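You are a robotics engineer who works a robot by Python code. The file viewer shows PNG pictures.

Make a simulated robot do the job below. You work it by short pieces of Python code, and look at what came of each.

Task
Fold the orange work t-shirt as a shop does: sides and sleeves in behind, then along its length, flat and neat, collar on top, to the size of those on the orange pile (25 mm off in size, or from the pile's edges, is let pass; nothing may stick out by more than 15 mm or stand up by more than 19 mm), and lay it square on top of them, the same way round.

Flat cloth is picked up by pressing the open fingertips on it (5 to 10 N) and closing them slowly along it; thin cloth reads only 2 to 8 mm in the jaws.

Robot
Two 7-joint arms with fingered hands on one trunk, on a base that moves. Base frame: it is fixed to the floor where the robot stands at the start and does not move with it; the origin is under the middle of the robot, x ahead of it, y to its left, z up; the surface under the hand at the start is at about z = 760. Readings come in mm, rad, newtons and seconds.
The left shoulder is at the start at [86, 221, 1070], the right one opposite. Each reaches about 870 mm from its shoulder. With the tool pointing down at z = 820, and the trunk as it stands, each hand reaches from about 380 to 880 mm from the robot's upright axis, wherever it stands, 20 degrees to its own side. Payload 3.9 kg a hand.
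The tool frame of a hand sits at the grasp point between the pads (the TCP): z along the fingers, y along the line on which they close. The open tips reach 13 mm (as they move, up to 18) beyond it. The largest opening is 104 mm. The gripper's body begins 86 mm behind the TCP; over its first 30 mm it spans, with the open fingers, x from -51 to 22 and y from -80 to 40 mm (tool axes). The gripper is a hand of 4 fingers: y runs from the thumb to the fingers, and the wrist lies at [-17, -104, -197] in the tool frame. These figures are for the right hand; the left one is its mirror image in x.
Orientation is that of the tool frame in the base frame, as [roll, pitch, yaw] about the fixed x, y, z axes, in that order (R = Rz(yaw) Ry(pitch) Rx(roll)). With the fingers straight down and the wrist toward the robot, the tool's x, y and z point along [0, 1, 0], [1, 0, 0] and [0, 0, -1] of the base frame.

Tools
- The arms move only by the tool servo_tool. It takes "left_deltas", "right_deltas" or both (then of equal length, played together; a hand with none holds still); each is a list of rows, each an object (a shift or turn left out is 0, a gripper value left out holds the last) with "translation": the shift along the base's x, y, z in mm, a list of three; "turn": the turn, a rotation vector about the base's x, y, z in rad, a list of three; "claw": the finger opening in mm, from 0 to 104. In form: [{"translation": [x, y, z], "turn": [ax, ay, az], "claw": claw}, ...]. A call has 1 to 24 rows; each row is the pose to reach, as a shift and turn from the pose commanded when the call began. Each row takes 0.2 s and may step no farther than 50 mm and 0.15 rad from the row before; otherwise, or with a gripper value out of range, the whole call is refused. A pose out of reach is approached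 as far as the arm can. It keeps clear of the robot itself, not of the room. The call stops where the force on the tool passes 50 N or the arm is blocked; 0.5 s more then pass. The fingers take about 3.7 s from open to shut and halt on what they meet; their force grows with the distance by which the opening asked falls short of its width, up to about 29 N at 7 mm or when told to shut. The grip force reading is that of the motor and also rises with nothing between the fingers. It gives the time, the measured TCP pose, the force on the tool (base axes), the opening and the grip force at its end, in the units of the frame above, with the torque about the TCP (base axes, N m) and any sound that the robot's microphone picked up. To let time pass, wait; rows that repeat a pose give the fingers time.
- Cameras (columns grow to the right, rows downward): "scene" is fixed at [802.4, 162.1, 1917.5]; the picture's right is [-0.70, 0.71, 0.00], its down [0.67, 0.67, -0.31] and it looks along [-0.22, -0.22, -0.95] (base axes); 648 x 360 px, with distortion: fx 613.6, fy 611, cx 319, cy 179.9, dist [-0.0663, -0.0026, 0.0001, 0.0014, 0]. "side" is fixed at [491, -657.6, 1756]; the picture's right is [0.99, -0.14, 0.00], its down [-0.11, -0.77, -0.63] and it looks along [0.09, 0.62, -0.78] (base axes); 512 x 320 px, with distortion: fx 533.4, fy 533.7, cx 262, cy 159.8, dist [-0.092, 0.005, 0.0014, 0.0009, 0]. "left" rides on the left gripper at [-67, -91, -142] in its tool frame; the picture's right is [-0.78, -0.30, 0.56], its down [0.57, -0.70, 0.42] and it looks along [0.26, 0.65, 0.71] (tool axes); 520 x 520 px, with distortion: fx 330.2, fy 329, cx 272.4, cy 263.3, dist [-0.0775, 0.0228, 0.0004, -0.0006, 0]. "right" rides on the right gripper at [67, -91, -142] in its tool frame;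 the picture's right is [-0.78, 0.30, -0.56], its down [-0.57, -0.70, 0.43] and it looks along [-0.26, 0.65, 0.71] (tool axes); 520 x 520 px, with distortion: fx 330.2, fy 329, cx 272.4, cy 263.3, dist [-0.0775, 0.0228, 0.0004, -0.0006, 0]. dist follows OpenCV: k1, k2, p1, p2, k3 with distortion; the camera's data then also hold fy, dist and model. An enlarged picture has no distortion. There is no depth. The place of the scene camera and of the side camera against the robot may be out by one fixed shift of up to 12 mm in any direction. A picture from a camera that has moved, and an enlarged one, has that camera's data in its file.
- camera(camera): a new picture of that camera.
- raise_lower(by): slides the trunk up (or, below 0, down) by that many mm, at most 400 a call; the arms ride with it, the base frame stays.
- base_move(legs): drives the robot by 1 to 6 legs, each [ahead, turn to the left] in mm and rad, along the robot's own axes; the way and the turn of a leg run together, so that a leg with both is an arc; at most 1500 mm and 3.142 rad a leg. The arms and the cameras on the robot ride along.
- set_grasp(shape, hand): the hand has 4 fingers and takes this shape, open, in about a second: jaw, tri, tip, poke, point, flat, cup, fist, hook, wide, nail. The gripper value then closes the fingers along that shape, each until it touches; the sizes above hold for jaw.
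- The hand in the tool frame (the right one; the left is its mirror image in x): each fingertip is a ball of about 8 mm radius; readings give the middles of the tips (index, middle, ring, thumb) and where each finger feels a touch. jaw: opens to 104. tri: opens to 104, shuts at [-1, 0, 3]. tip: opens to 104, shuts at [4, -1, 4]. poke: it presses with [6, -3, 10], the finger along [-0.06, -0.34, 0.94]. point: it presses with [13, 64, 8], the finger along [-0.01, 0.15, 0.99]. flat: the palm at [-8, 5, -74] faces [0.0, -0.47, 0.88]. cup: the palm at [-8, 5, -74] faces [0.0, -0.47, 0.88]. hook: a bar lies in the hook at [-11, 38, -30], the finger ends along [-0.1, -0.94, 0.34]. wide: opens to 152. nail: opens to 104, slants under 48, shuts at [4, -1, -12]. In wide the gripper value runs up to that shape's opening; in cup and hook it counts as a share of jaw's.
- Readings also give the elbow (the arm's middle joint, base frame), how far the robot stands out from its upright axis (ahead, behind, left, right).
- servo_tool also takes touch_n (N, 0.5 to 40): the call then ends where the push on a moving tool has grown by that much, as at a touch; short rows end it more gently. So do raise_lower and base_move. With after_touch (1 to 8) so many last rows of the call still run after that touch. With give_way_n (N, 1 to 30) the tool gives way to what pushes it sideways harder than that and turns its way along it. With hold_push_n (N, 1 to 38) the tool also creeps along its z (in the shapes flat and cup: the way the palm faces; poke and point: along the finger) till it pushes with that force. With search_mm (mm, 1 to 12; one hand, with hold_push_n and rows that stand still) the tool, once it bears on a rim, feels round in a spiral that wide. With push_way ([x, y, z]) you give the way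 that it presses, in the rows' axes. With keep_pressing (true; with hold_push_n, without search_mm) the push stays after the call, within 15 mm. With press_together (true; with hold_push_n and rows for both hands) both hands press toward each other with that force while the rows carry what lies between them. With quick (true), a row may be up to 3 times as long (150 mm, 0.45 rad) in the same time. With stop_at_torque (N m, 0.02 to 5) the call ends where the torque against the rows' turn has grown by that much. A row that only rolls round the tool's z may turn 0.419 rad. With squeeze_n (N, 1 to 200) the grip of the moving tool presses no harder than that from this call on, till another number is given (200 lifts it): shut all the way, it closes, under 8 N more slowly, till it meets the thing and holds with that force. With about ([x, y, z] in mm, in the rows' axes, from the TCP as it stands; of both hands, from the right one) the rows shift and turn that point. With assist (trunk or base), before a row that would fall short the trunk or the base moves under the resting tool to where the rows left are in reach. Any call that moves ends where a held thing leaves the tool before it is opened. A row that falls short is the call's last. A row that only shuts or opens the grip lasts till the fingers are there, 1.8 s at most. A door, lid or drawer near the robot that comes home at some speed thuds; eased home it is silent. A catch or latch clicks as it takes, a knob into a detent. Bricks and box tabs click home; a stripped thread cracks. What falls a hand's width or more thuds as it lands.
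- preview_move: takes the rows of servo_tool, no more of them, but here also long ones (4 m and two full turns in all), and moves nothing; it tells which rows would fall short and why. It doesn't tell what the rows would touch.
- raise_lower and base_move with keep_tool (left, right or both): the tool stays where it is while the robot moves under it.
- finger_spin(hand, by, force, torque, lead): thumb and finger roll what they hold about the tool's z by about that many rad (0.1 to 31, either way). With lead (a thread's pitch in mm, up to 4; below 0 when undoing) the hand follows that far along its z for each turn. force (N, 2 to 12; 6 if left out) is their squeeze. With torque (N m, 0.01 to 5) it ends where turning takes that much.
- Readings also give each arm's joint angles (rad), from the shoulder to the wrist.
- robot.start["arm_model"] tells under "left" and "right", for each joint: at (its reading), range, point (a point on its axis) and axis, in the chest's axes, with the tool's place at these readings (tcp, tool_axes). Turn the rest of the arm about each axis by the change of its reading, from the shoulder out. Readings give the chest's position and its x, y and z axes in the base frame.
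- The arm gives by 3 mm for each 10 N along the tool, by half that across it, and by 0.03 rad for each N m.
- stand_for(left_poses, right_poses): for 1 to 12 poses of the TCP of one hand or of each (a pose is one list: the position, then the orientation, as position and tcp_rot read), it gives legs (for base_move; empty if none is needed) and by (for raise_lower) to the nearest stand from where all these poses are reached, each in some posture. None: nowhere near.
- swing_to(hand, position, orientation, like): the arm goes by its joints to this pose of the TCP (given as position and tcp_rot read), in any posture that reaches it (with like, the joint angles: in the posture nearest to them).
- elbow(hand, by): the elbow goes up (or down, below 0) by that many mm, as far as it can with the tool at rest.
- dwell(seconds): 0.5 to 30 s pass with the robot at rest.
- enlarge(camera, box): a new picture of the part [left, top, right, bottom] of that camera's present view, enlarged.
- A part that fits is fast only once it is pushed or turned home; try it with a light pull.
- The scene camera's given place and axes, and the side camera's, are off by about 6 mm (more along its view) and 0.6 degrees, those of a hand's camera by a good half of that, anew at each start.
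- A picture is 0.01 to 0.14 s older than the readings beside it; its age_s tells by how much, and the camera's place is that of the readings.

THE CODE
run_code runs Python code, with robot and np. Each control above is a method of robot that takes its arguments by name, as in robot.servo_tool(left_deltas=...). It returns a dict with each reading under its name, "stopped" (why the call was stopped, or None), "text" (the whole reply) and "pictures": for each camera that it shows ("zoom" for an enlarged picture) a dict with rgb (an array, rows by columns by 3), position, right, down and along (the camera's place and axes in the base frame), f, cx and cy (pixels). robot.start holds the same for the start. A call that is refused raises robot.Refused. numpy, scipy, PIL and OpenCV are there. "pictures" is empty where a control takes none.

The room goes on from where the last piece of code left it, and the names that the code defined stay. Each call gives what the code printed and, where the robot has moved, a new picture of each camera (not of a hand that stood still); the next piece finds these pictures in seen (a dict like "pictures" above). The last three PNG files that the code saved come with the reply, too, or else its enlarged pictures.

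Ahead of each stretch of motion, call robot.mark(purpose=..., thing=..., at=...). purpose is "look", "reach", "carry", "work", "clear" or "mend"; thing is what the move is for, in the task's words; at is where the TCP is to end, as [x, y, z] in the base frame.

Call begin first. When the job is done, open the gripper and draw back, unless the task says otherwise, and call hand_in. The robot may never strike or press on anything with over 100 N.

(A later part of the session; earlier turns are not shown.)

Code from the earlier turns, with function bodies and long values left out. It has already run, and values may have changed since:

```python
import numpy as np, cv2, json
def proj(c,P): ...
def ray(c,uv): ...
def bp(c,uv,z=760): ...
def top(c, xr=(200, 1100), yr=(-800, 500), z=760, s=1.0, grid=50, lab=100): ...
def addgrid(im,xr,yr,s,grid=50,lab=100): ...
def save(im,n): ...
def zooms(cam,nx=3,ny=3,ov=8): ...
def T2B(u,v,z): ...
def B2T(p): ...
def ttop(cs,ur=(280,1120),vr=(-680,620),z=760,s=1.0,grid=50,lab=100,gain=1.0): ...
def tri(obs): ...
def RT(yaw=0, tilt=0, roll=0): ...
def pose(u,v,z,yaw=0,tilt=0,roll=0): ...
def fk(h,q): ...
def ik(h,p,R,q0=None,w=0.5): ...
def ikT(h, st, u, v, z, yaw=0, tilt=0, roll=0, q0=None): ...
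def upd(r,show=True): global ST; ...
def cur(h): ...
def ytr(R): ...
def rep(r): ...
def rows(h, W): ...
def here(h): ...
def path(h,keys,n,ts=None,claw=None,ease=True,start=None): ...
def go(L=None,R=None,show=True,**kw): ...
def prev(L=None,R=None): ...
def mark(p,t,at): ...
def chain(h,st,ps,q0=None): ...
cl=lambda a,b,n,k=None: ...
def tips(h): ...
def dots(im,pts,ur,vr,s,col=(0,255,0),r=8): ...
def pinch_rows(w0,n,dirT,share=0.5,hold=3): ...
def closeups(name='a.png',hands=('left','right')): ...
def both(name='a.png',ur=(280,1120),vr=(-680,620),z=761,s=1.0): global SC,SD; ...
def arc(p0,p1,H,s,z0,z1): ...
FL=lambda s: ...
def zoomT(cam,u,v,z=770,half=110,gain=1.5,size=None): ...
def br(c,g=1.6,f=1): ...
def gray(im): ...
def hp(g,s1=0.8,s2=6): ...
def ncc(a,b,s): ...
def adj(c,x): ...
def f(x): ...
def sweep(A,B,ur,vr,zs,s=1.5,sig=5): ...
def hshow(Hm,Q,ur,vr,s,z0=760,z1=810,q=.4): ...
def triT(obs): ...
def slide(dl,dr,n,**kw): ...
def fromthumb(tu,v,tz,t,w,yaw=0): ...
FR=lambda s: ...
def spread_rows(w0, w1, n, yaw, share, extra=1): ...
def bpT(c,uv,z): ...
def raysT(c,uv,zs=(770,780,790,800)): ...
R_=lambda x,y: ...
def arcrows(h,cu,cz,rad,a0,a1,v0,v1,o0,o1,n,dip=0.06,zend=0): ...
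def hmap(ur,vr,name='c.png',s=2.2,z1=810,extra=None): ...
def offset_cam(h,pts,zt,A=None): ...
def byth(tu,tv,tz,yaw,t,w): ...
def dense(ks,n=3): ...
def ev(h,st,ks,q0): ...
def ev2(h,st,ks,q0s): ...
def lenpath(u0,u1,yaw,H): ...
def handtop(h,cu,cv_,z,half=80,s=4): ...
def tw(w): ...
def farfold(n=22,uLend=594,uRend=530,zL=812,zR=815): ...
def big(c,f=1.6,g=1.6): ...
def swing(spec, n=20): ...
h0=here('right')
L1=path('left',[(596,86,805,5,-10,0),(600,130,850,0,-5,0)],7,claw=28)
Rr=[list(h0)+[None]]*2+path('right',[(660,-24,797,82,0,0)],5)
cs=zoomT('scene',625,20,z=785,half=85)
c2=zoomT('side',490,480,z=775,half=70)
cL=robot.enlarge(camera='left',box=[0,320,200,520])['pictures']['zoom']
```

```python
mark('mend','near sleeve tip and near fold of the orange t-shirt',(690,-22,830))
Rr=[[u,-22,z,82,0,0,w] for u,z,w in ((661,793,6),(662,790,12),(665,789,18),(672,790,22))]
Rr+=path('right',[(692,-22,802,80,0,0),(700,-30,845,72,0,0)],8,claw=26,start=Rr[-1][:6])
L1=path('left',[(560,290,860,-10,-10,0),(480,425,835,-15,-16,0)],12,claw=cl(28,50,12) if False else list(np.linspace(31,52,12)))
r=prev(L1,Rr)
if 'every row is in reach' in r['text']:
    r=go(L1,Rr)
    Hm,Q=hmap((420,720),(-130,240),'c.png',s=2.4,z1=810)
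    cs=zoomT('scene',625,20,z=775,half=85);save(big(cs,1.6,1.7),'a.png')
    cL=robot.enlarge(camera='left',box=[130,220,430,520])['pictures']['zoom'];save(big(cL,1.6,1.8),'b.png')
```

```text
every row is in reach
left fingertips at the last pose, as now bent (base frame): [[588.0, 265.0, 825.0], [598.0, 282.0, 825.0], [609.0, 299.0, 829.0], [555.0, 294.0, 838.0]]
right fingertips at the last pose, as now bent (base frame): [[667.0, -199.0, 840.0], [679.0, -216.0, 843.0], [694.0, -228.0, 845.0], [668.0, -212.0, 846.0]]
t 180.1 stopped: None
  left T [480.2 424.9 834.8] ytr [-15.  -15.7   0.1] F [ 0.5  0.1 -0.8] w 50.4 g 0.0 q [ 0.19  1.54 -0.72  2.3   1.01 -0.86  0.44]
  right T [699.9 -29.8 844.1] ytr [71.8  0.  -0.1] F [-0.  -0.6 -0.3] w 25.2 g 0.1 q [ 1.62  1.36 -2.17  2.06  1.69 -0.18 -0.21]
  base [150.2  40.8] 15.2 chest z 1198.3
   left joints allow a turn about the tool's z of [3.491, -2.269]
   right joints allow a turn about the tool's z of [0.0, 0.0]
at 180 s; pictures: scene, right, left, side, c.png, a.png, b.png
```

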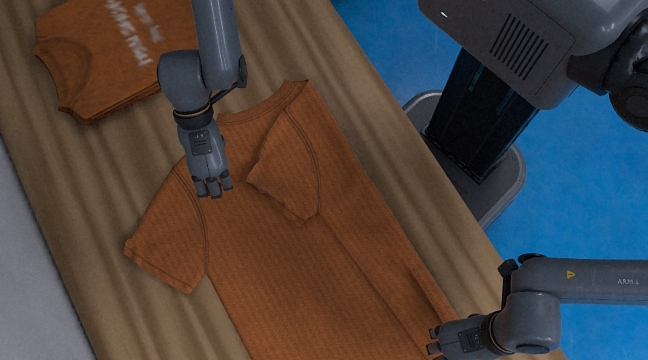

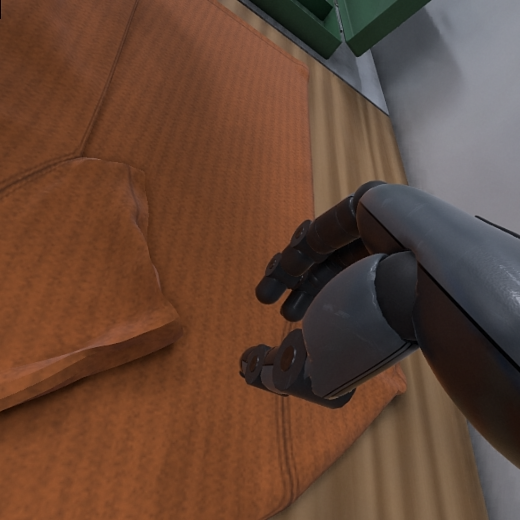

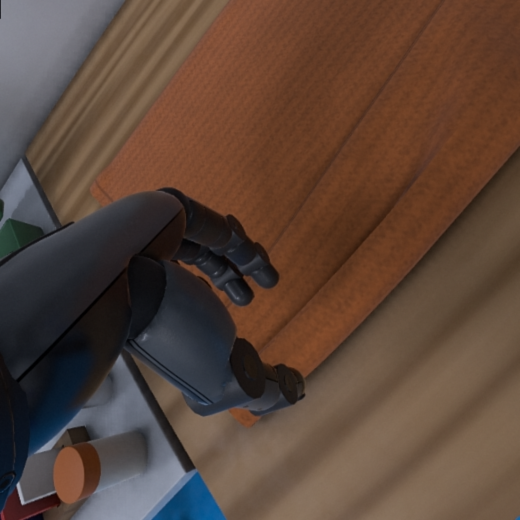

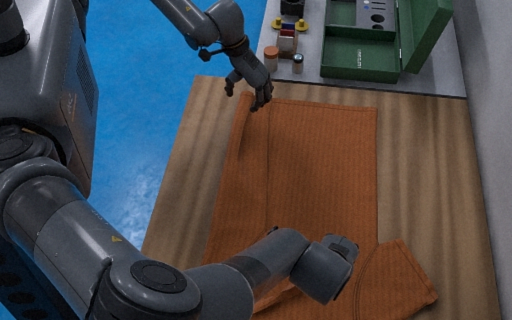

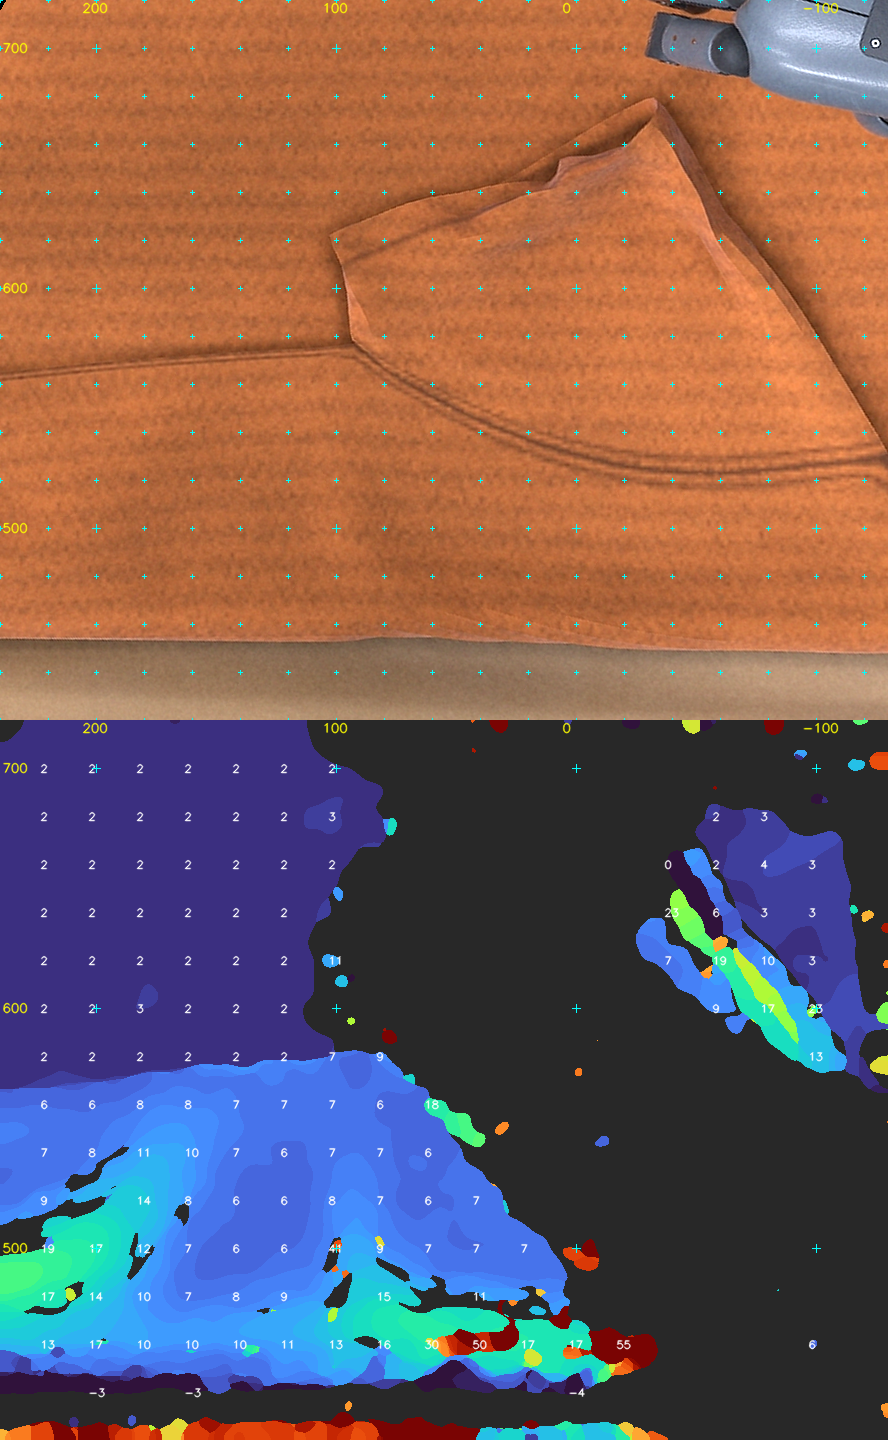

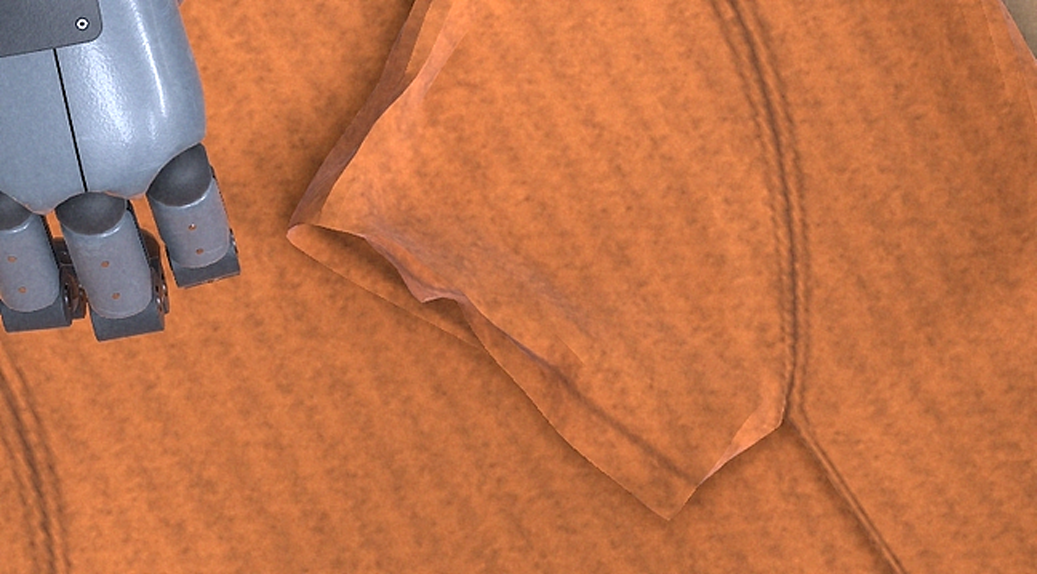

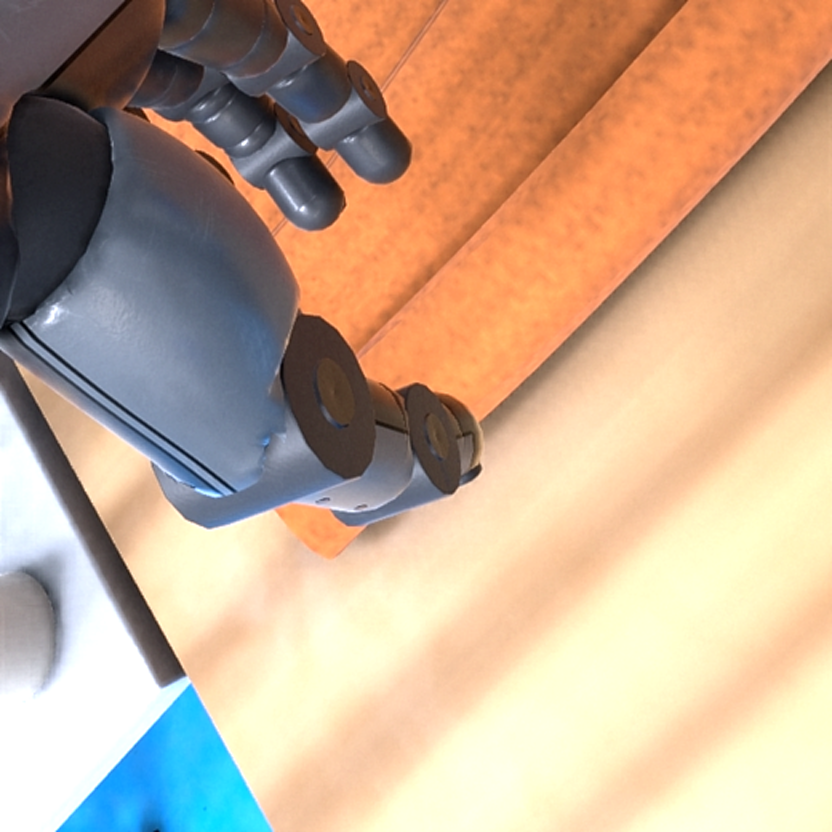

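```python
def fitshift(A,B,pts,half=22,rng=18,s=2):
    # shift (du,dv,dz) to add to B's position so that flat points (u,v,z) match A
    best=None
    for dz in np.arange(-8,9,2.):
        acc=0
        Bz=adj(B,np.r_[0,0,dz,0,0,0])
        for (u,v,z) in pts:
            a=hp(gray(ttop(A,(u-half,u+half),(v-half,v+half),z,s,grid=0)),1.0,5);b=hp(gray(ttop(Bz,(u-half-rng,u+half+rng),(v-half-rng,v+half+rng),z,s,grid=0)),1.0,5)
            acc=acc+cv2.matchTemplate(np.clip(b,-.06,.06),np.clip(a,-.06,.06),cv2.TM_CCOEFF_NORMED)
        i=np.unravel_index(acc.argmax(),acc.shape);sc=acc.max()/len(pts)
        if best is None or sc>best[0]: best=(sc,-(rng-i[0]/s),-(rng-i[1]/s),dz)
    return best
A=[zoomT('scene',u,v,half=100) for u in (580,690) for v in (-40,70,170)]
B=zooms('right',3,3)
b=fitshift(A,B,[(680,120,762),(620,-100,762),(620,170,762),(690,200,762)]);print(b)
x=np.r_[T2B(b[1],b[2],b[3]),0,0,0]
ur,vr=(540,720),(-120,130)
Hm,Q=sweep(A,adj(B,x),ur,vr,np.arange(756,800,1.),s=3.4,sig=10)
save(np.vstack([ttop(A,ur,vr,775,3.4,grid=20,gain=1.6),hshow(Hm,Q,ur,vr,3.4,z1=800)]),'c.png')
save(ttop(adj(B,x),ur,vr,775,3.4,grid=20,gain=1.6),'b.png')
```

```text
(np.float32(0.64186823), np.float64(7.0), np.float64(-15.0), np.float64(8.0))
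at 180 s; pictures: c.png, b.png
```

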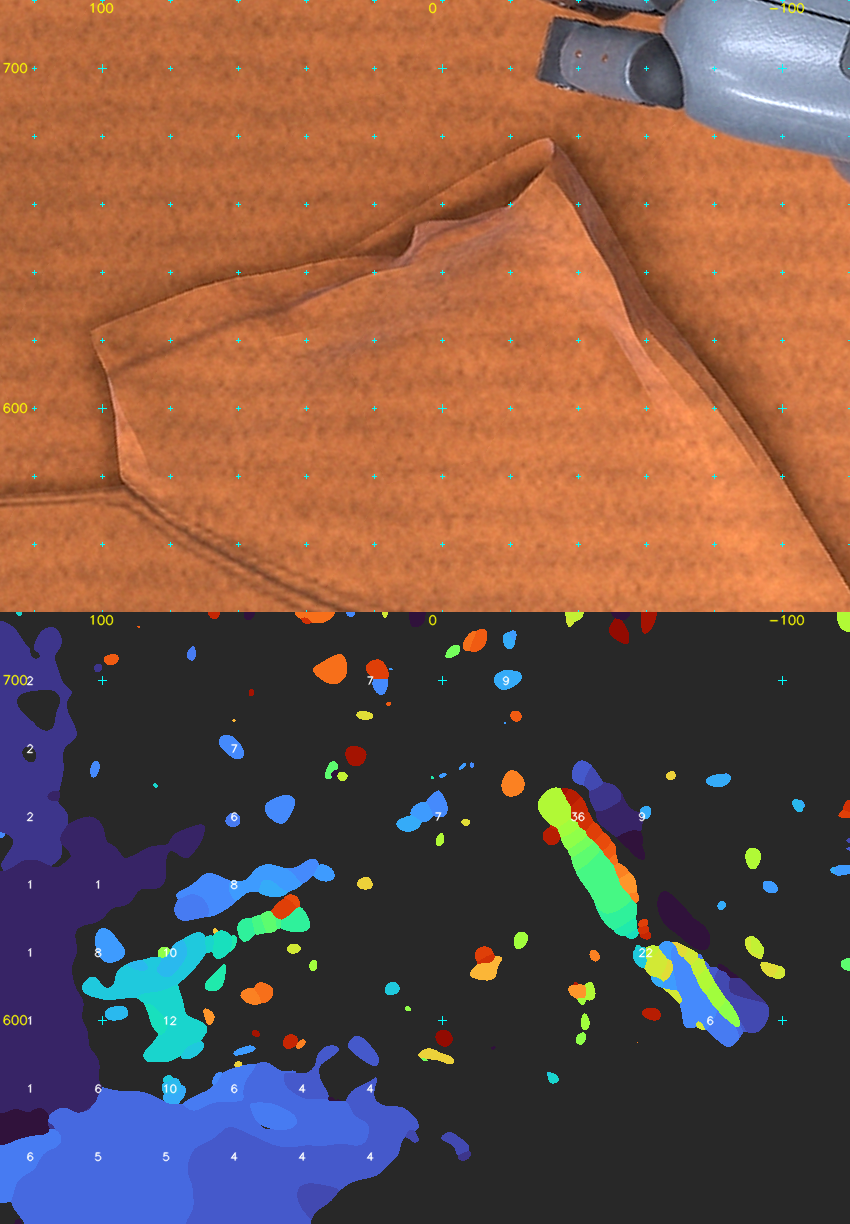

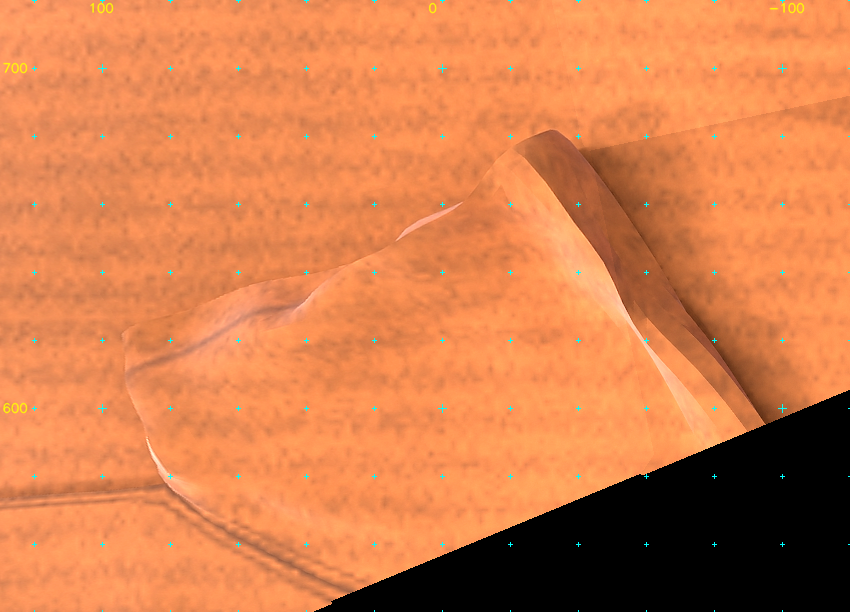

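```python
def byfing(fu,fv,fz,yaw,t,w,roll=0):
    p=T2B(fu,fv,fz)-RT(yaw,t,roll)@np.array([0,(w/2+8.3),4.0]);return tuple(B2T(p))+(yaw,t,roll,w)
k0=byfing(506,410,783,-10,-16,50);k1=byfing(490,410,781,-10,-17,50);k2=byfing(448,412,781,-10,-20,50)
L1=path('left',[k0],5,claw=50)+path('left',[k1,k2],10,claw=50,start=np.array(k0[:6]))
print(np.round(k0),np.round(k2))
r=prev(L=L1)
if 'every row is in reach' in r['text']:
    mark('mend','near fold of the orange t-shirt',k2)
    r=go(L=L1)
    print(tips('left'))
    both('a.png',ur=(380,760),vr=(-260,580),s=1.3)
    cL=robot.enlarge(camera='left',box=[130,120,520,510])['pictures']['zoom'];save(big(cL,1.6,1.6),'c.png')
```

```text
[476. 415. 796. -10. -16.   0.  50.] [419. 417. 796. -10. -20.   0.  50.]
every row is in reach
left fingertips at the last pose, as now bent (base frame): [[537.0, 270.0, 781.0], [546.0, 289.0, 781.0], [556.0, 307.0, 785.0], [484.0, 307.0, 805.0]]
t 183.4 stopped: None
  left T [418.5 416.8 796.7] ytr [-10.1 -19.9  -0.1] F [ 0.6  0.4 -0.5] w 50.0 g 0.1 q [ 0.02  1.58 -0.75  2.37  0.82 -0.82  0.62]
  right T [699.4 -30.1 844. ] ytr [71.8  0.  -0.1] F [ 0.  -0.4 -0.2] w 25.2 g 0.1 q [ 1.62  1.36 -2.17  2.06  1.69 -0.18 -0.22]
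  base [150.2  40.8] 15.2 chest z 1198.3
   left joints allow a turn about the tool's z of [3.665, -1.396]
[[446.10046487 402.09928657 781.77743514]
 [449.72000614 422.48033676 781.73603517]
 [454.04685373 443.35335394 785.72671732]
 [386.64387457 423.26928246 805.47712173]]
at 184 s; pictures: scene, left, side, a.png, b.png, c.png
```

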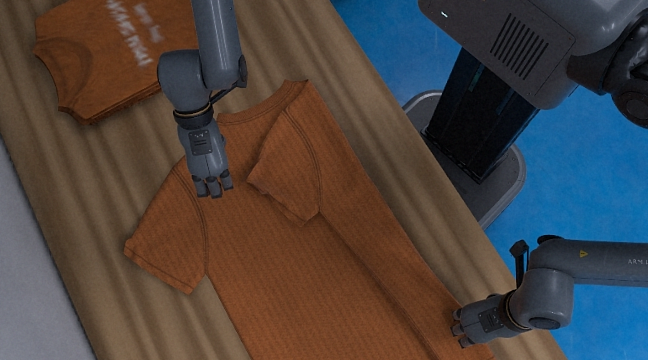

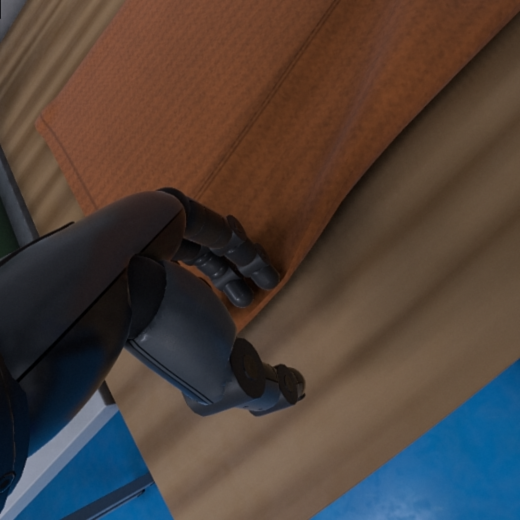

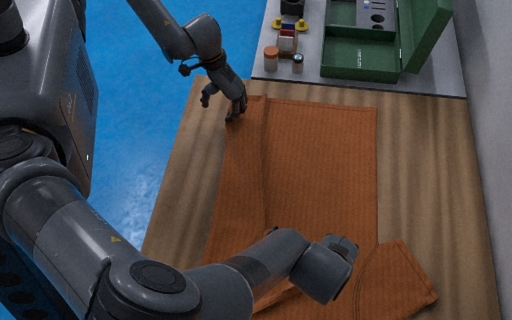

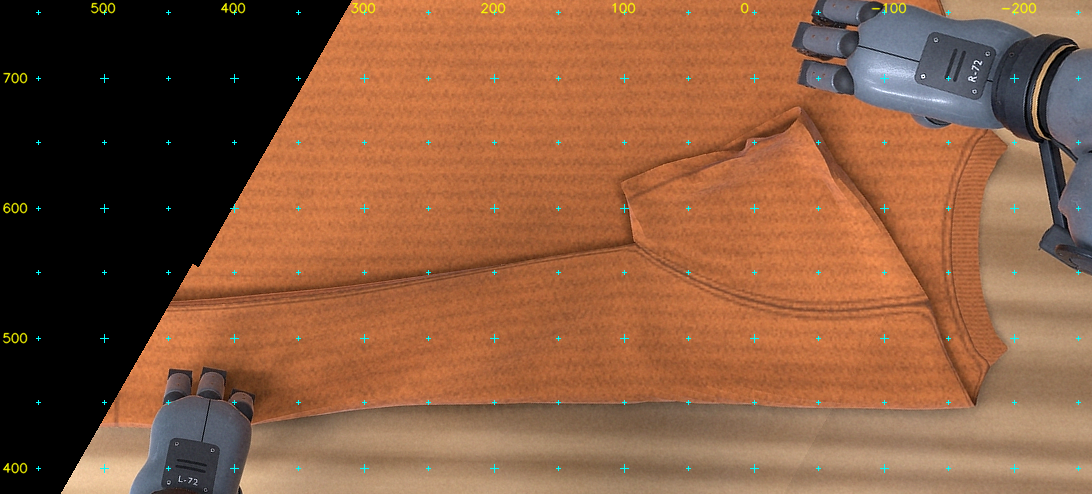

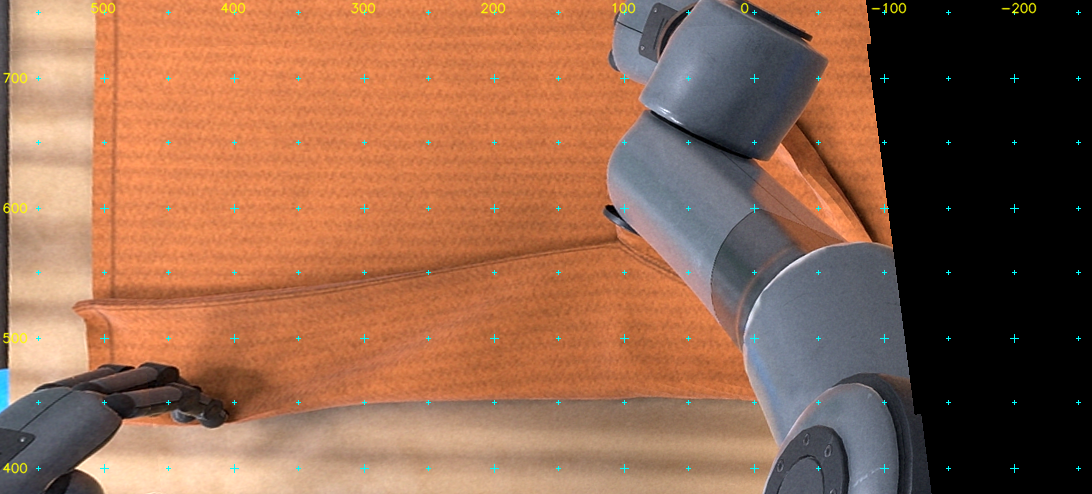

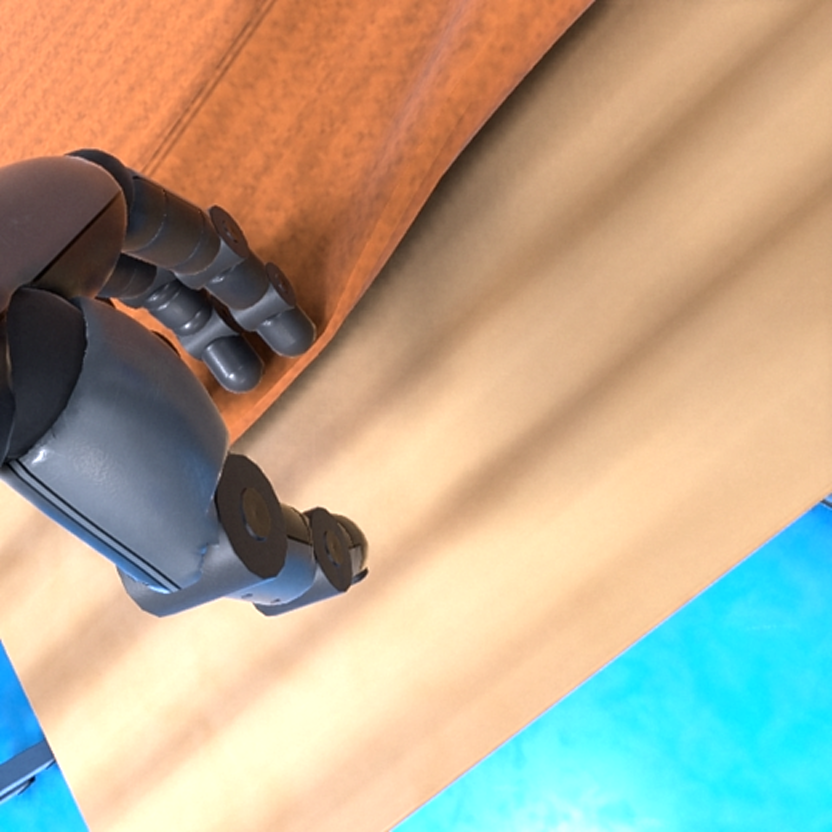

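```python
mark('mend','near fold of the orange t-shirt',(478,25,778))
L1=path('left',[(425,412,825,-14,-16,0),(470,320,835,-55,-4,0),(490,255,805,-80,1,0),(491,252,788,-80,1,0)],16,claw=list(np.linspace(51,64,16)))
Rr=path('right',[(600,-10,850,76,0,0),(492,22,815,80,1,0),(478,25,784,80,1,0)],16,claw=list(np.linspace(28,64,16)))
r=prev(L1,Rr)
if 'every row is in reach' in r['text']:
    r=go(L1,Rr)
    r=upd(robot.servo_tool(left_deltas=[{}]*5,right_deltas=[{}]*5,hold_push_n=2,push_way=[0,0,-1]))
    print(tips('left'),tips('right'))
    both('a.png',ur=(380,760),vr=(-260,580),s=1.3)
```

```text
every row is in reach
left fingertips at the last pose, as now bent (base frame): [[527.0, 82.0, 784.0], [548.0, 80.0, 784.0], [569.0, 78.0, 788.0], [544.0, 147.0, 784.0]]
right fingertips at the last pose, as now bent (base frame): [[469.0, -80.0, 781.0], [487.0, -88.0, 781.0], [505.0, -97.0, 785.0], [458.0, -122.0, 781.0]]
t 187.2 stopped: None
  left T [490.9 252.1 787.9] ytr [-80.    0.8   0. ] F [-0.5  0.2  0.6] w 64.8 g 0.0 q [ 0.46  1.16 -0.98  2.18  1.45 -0.87 -0.8 ]
  right T [478.4  24.9 784.8] ytr [79.8  0.8  0. ] F [ 0.  -0.1  0.4] w 63.7 g 0.1 q [ 0.72  1.39 -1.73  2.4   0.1  -0.43  0.76]
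  base [150.2  40.8] 15.2 chest z 1198.0
   left joints allow a turn about the tool's z of [3.84, -2.967]
   right joints allow a turn about the tool's z of [2.443, -0.698]
t 188.5 stopped: None
  left T [490.8 251.6 784. ] ytr [-80.    0.8   0. ] F [-0.2 -0.3  0.2] w 64.8 g 0.1 q [ 0.46  1.15 -0.99  2.18  1.44 -0.86 -0.8 ]
  right T [478.1  25.1 781.3] ytr [79.8  0.8  0. ] F [-0.  -0.3  0.3] w 63.7 g 0.0 q [ 0.71  1.38 -1.73  2.39  0.09 -0.43  0.76]
  base [150.2  40.8] 15.2 chest z 1197.9
   left_mean force [-0.24, 0.03, 0.29]
   right_mean force [-0.1, -0.34, 0.31]
   left joints allow a turn about the tool's z of [3.84, -2.967]
   right joints allow a turn about the tool's z of [2.443, -0.698]
[[487.34690033 211.77074303 780.12506674]
 [507.93587536 214.78556712 780.43319437]
 [530.06973311 218.83097641 784.2314841 ]
 [484.13799616 291.23815085 781.25379538]] [[474.79598558  65.32920049 778.06949788]
 [496.02029743  61.31294007 778.36654751]
 [517.68046716  58.59323637 781.88368543]
 [469.92950771 -15.57612975 776.99482031]]
at 189 s; pictures: scene, right, left, side, a.png, b.png
```

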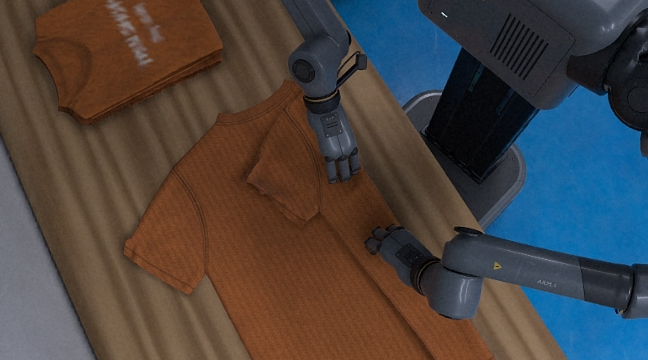

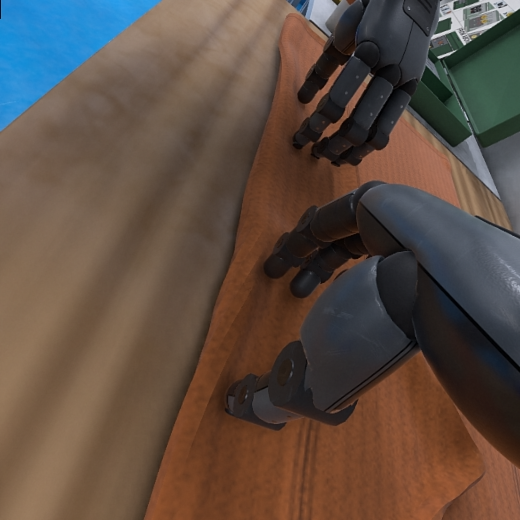

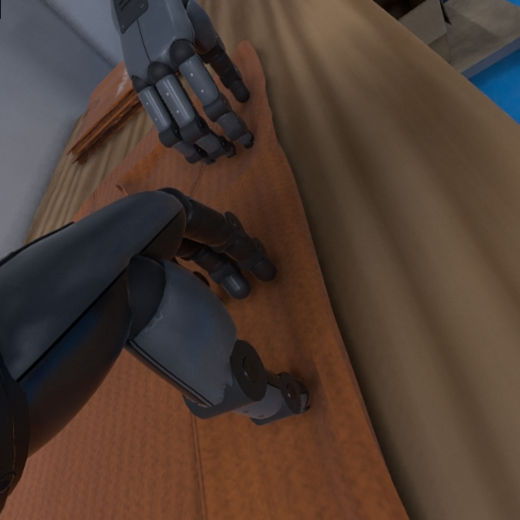

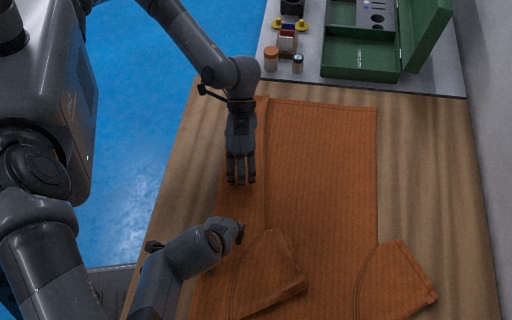

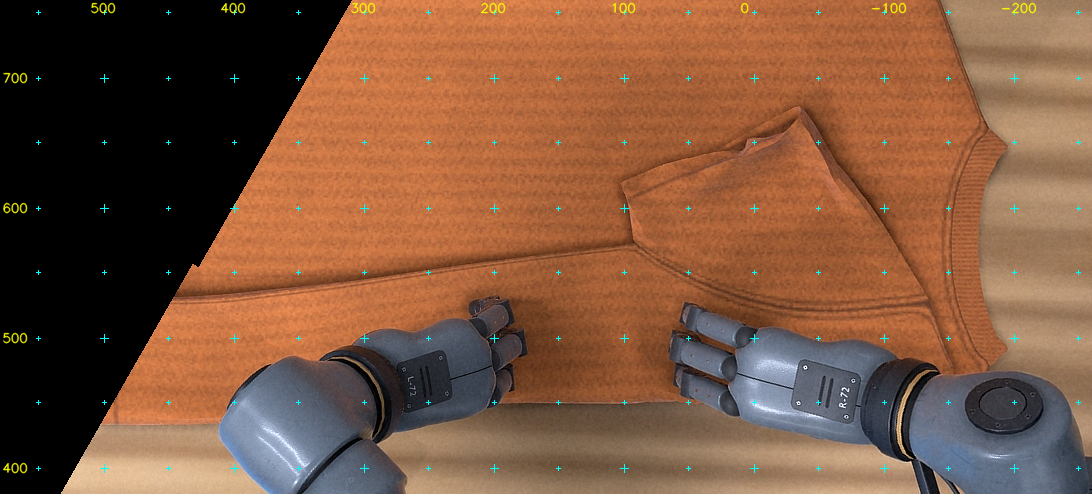

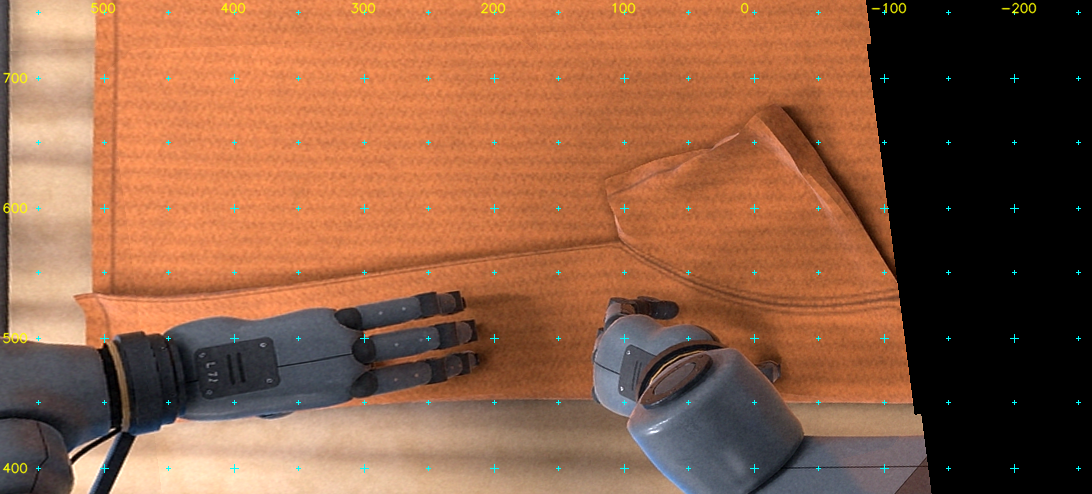

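```python
r=upd(robot.servo_tool(left_deltas=[{}]*7,right_deltas=[{}]*7,hold_push_n=4,push_way=[0,0,-1]))
print(tips('left'),tips('right'))
```

```text
t 190.4 stopped: None
  left T [491.2 251.4 779.1] ytr [-80.    0.9   0.1] F [-0.7  0.3  2.9] w 61.2 g 0.2 q [ 0.45  1.14 -0.99  2.16  1.44 -0.86 -0.81]
  right T [477.9  25.1 775.5] ytr [79.8  0.8  0. ] F [-0.4 -0.4  2.8] w 64.1 g 0.0 q [ 0.69  1.36 -1.72  2.37  0.08 -0.42  0.76]
  base [150.2  40.8] 15.2 chest z 1198.0
   left_mean force [-0.58, 0.23, 2.08]
   right_mean force [-0.2, -0.52, 1.49]
   left joints allow a turn about the tool's z of [3.84, -2.967]
   right joints allow a turn about the tool's z of [2.618, -0.698]
[[488.36643034 210.77409027 776.59666669]
 [509.37058509 213.7451831  775.95006754]
 [530.43749353 218.62118542 779.47568386]
 [484.24286256 291.98639661 775.9583189 ]] [[474.57668679  65.37288163 772.26949788]
 [495.20475104  62.56327717 773.7824711 ]
 [517.46116837  58.6369175  776.08368543]
 [469.71020893 -15.53244861 771.19482031]]
at 190 s; pictures: scene, right, left, side
```

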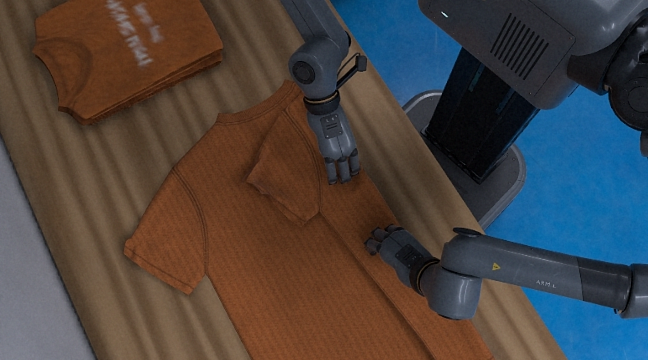

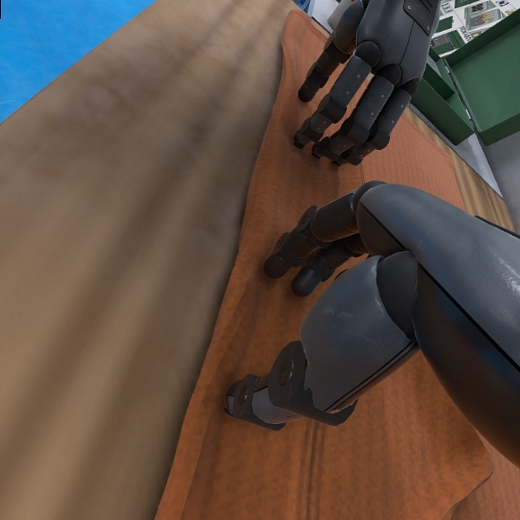

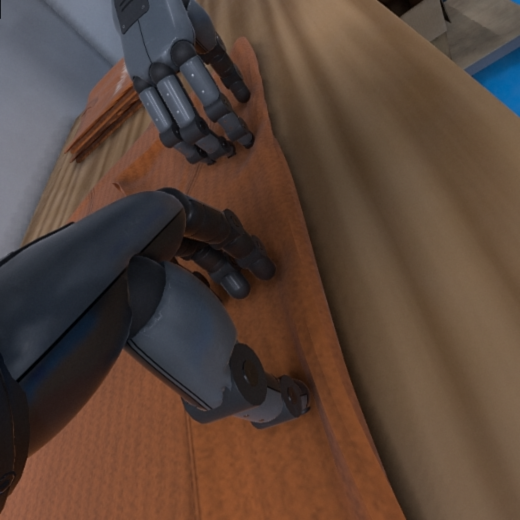

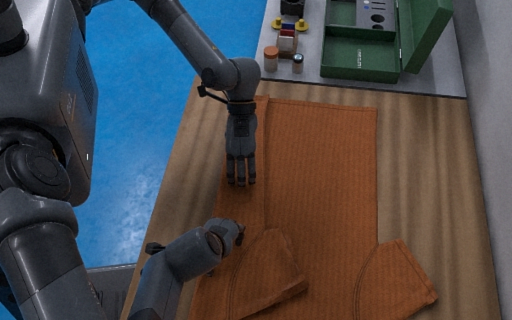

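```python
hl,hr=here('left'),here('right')
L1=[[hl[0],hl[1],783.3,*hl[3:],None]];Rr=[[hr[0],hr[1],779.3,*hr[3:],None]]
L1+=path('left',[(hl[0]-40,hl[1],783.3,*hl[3:])],9,start=np.array(L1[0][:6]));Rr+=path('right',[(hr[0]-34,hr[1],779.3,*hr[3:])],9,start=np.array(Rr[0][:6]))
r=prev(L1,Rr)
if 'every row is in reach' in r['text']:
    r=go(L1,Rr)
    both('a.png',ur=(380,760),vr=(-260,580),s=1.3)
```

```text
every row is in reach
left fingertips at the last pose, as now bent (base frame): [[488.0, 85.0, 780.0], [509.0, 83.0, 779.0], [531.0, 82.0, 783.0], [505.0, 165.0, 780.0]]
right fingertips at the last pose, as now bent (base frame): [[442.0, -54.0, 775.0], [462.0, -62.0, 776.0], [482.0, -71.0, 779.0], [417.0, -130.0, 774.0]]
t 192.8 stopped: None
  left T [450.9 252.3 782.7] ytr [-79.9   0.8   0.1] F [-0.1 -0.3  0.4] w 40.7 g 0.8 q [ 0.37  1.25 -0.99  2.29  1.39 -0.8  -0.78]
  right T [444.4  25.4 777.8] ytr [79.8  0.9  0. ] F [ 0.4 -0.7  0.6] w 64.4 g 0.0 q [ 0.59  1.36 -1.7   2.43 -0.04 -0.49  0.8 ]
  base [150.2  40.8] 15.2 chest z 1198.0
   left joints allow a turn about the tool's z of [4.014, -2.967]
   right joints allow a turn about the tool's z of [2.618, -0.873]
at 193 s; pictures: scene, right, left, side, a.png, b.png
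```

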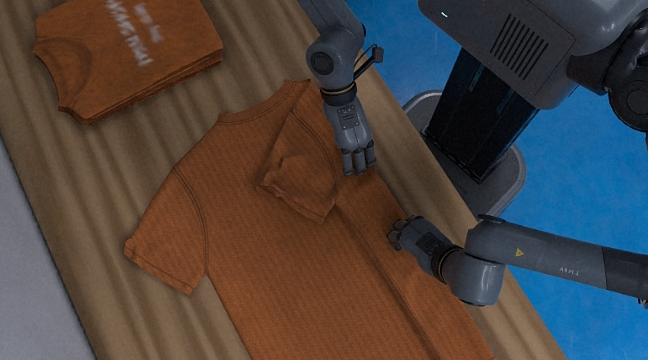

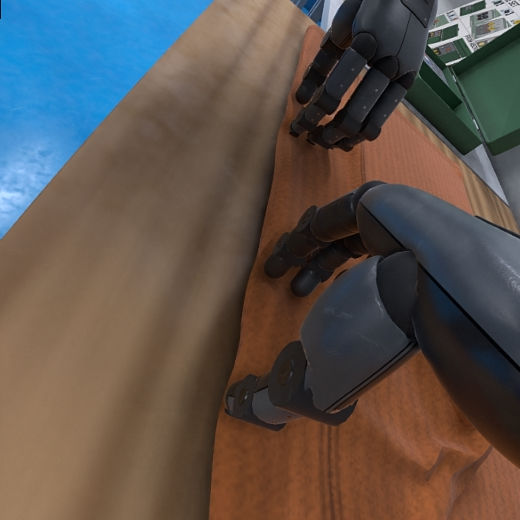

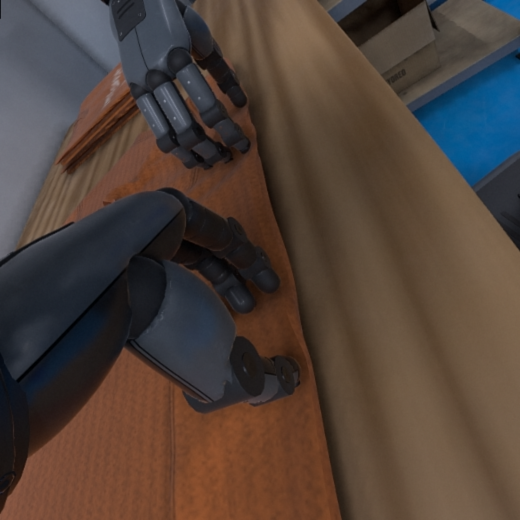

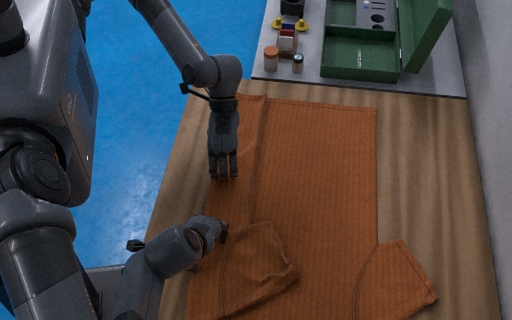

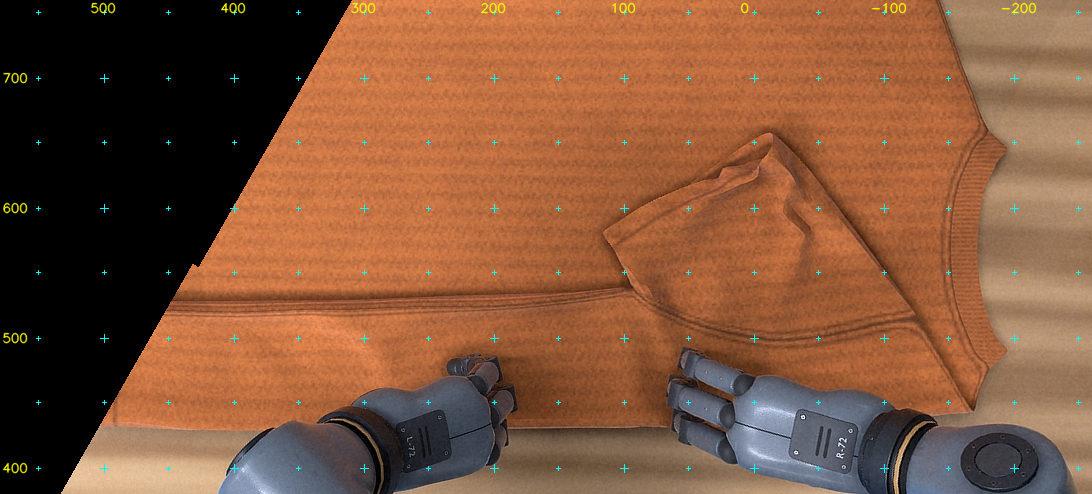

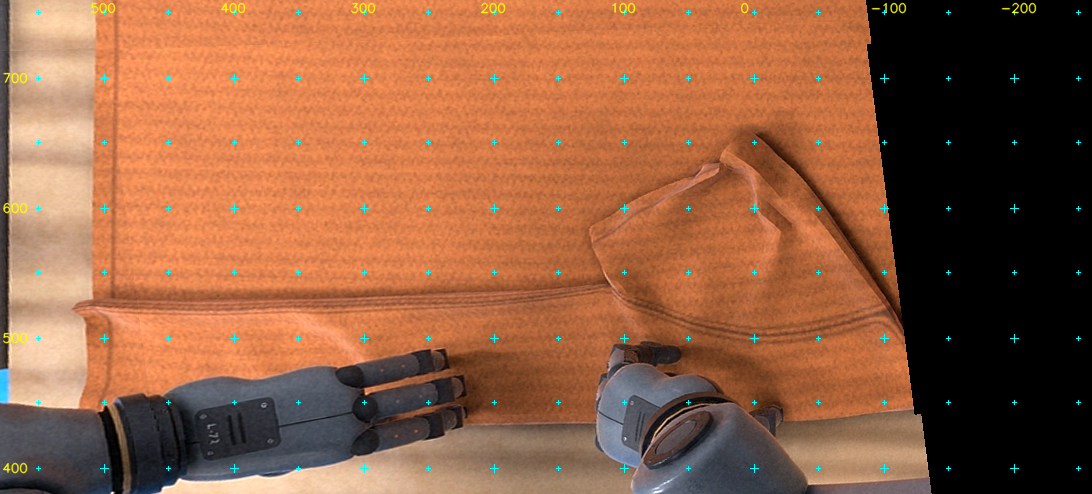

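```python
mark('reach','far hem corner of the orange t-shirt',(790,488,800))
L1=path('left',[(452,255,815,-78,1,0),(600,370,860,-40,0,0),(775,486,825,0,2,0)],18,claw=list(np.linspace(44,48,18)))
Rr=path('right',[(447,24,805,80,1,0),(480,-50,850,74,0,0),(520,-110,870,66,0,0)],12,claw=list(np.linspace(61,40,12)));Rr+=[Rr[-1]]*6
r=prev(L1,Rr)
if 'every row is in reach' in r['text']:
    r=go(L1,Rr)
    Hm,Q=hmap((410,700),(-130,420),'c.png',s=2.0,z1=800)
    cs=zoomT('scene',600,10,z=775,half=85);save(big(cs,1.6,1.7),'a.png')
    cN=robot.enlarge(camera='right',box=[150,60,450,360])['pictures']['zoom'];save(big(cN,1.6,1.5),'b.png')
```

```text
right hand would fall short: row 7, 8, 9, 10, 11, 12, 13, 14, 15, 16, 17, 18 (row 7: joint 3, 4 at its end (1 is at the shoulder); short by 12.0 mm and 0.017 rad; another posture of the arm reaches the last pose; with assist the robot looks for a place from which the rows are in reach)
left fingertips at the last pose, as now bent (base frame): [[903.0, 247.0, 822.0], [906.0, 267.0, 822.0], [906.0, 288.0, 826.0], [849.0, 271.0, 822.0]]
right fingertips at the last pose, as now bent (base frame): [[489.0, -206.0, 866.0], [506.0, -220.0, 866.0], [523.0, -234.0, 870.0], [446.0, -276.0, 867.0]]
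at 193 s; pictures: scene, side
```

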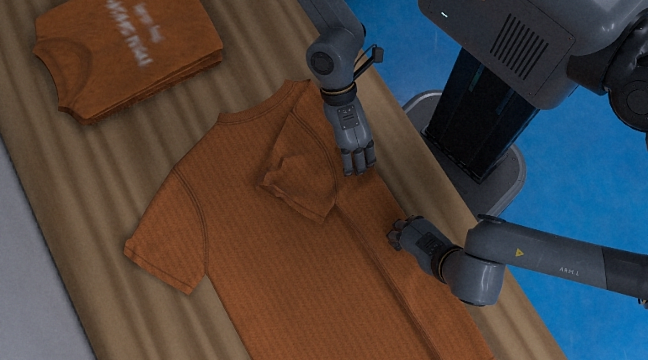

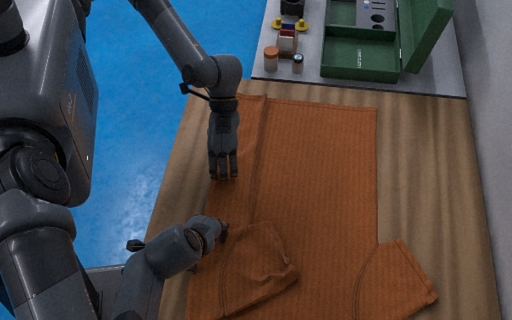

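```python
Hm,Q=hmap((490,690),(-125,180),'c.png',s=3.2,z1=800)
cs=zoomT('scene',595,10,z=775,half=85);save(big(cs,1.6,1.7),'a.png')
cd=zoomT('side',595,0,z=775,half=80);save(big(cd,2,1.7),'b.png')
print([ (k,np.round(np.percentile(Hm[Q>0.55],k)-760,1)) for k in (50,90,99)])
```

```text
[(50, np.float64(3.0)), (90, np.float64(10.0)), (99, np.float64(18.0))]
at 193 s; pictures: c.png, a.png, b.png
```

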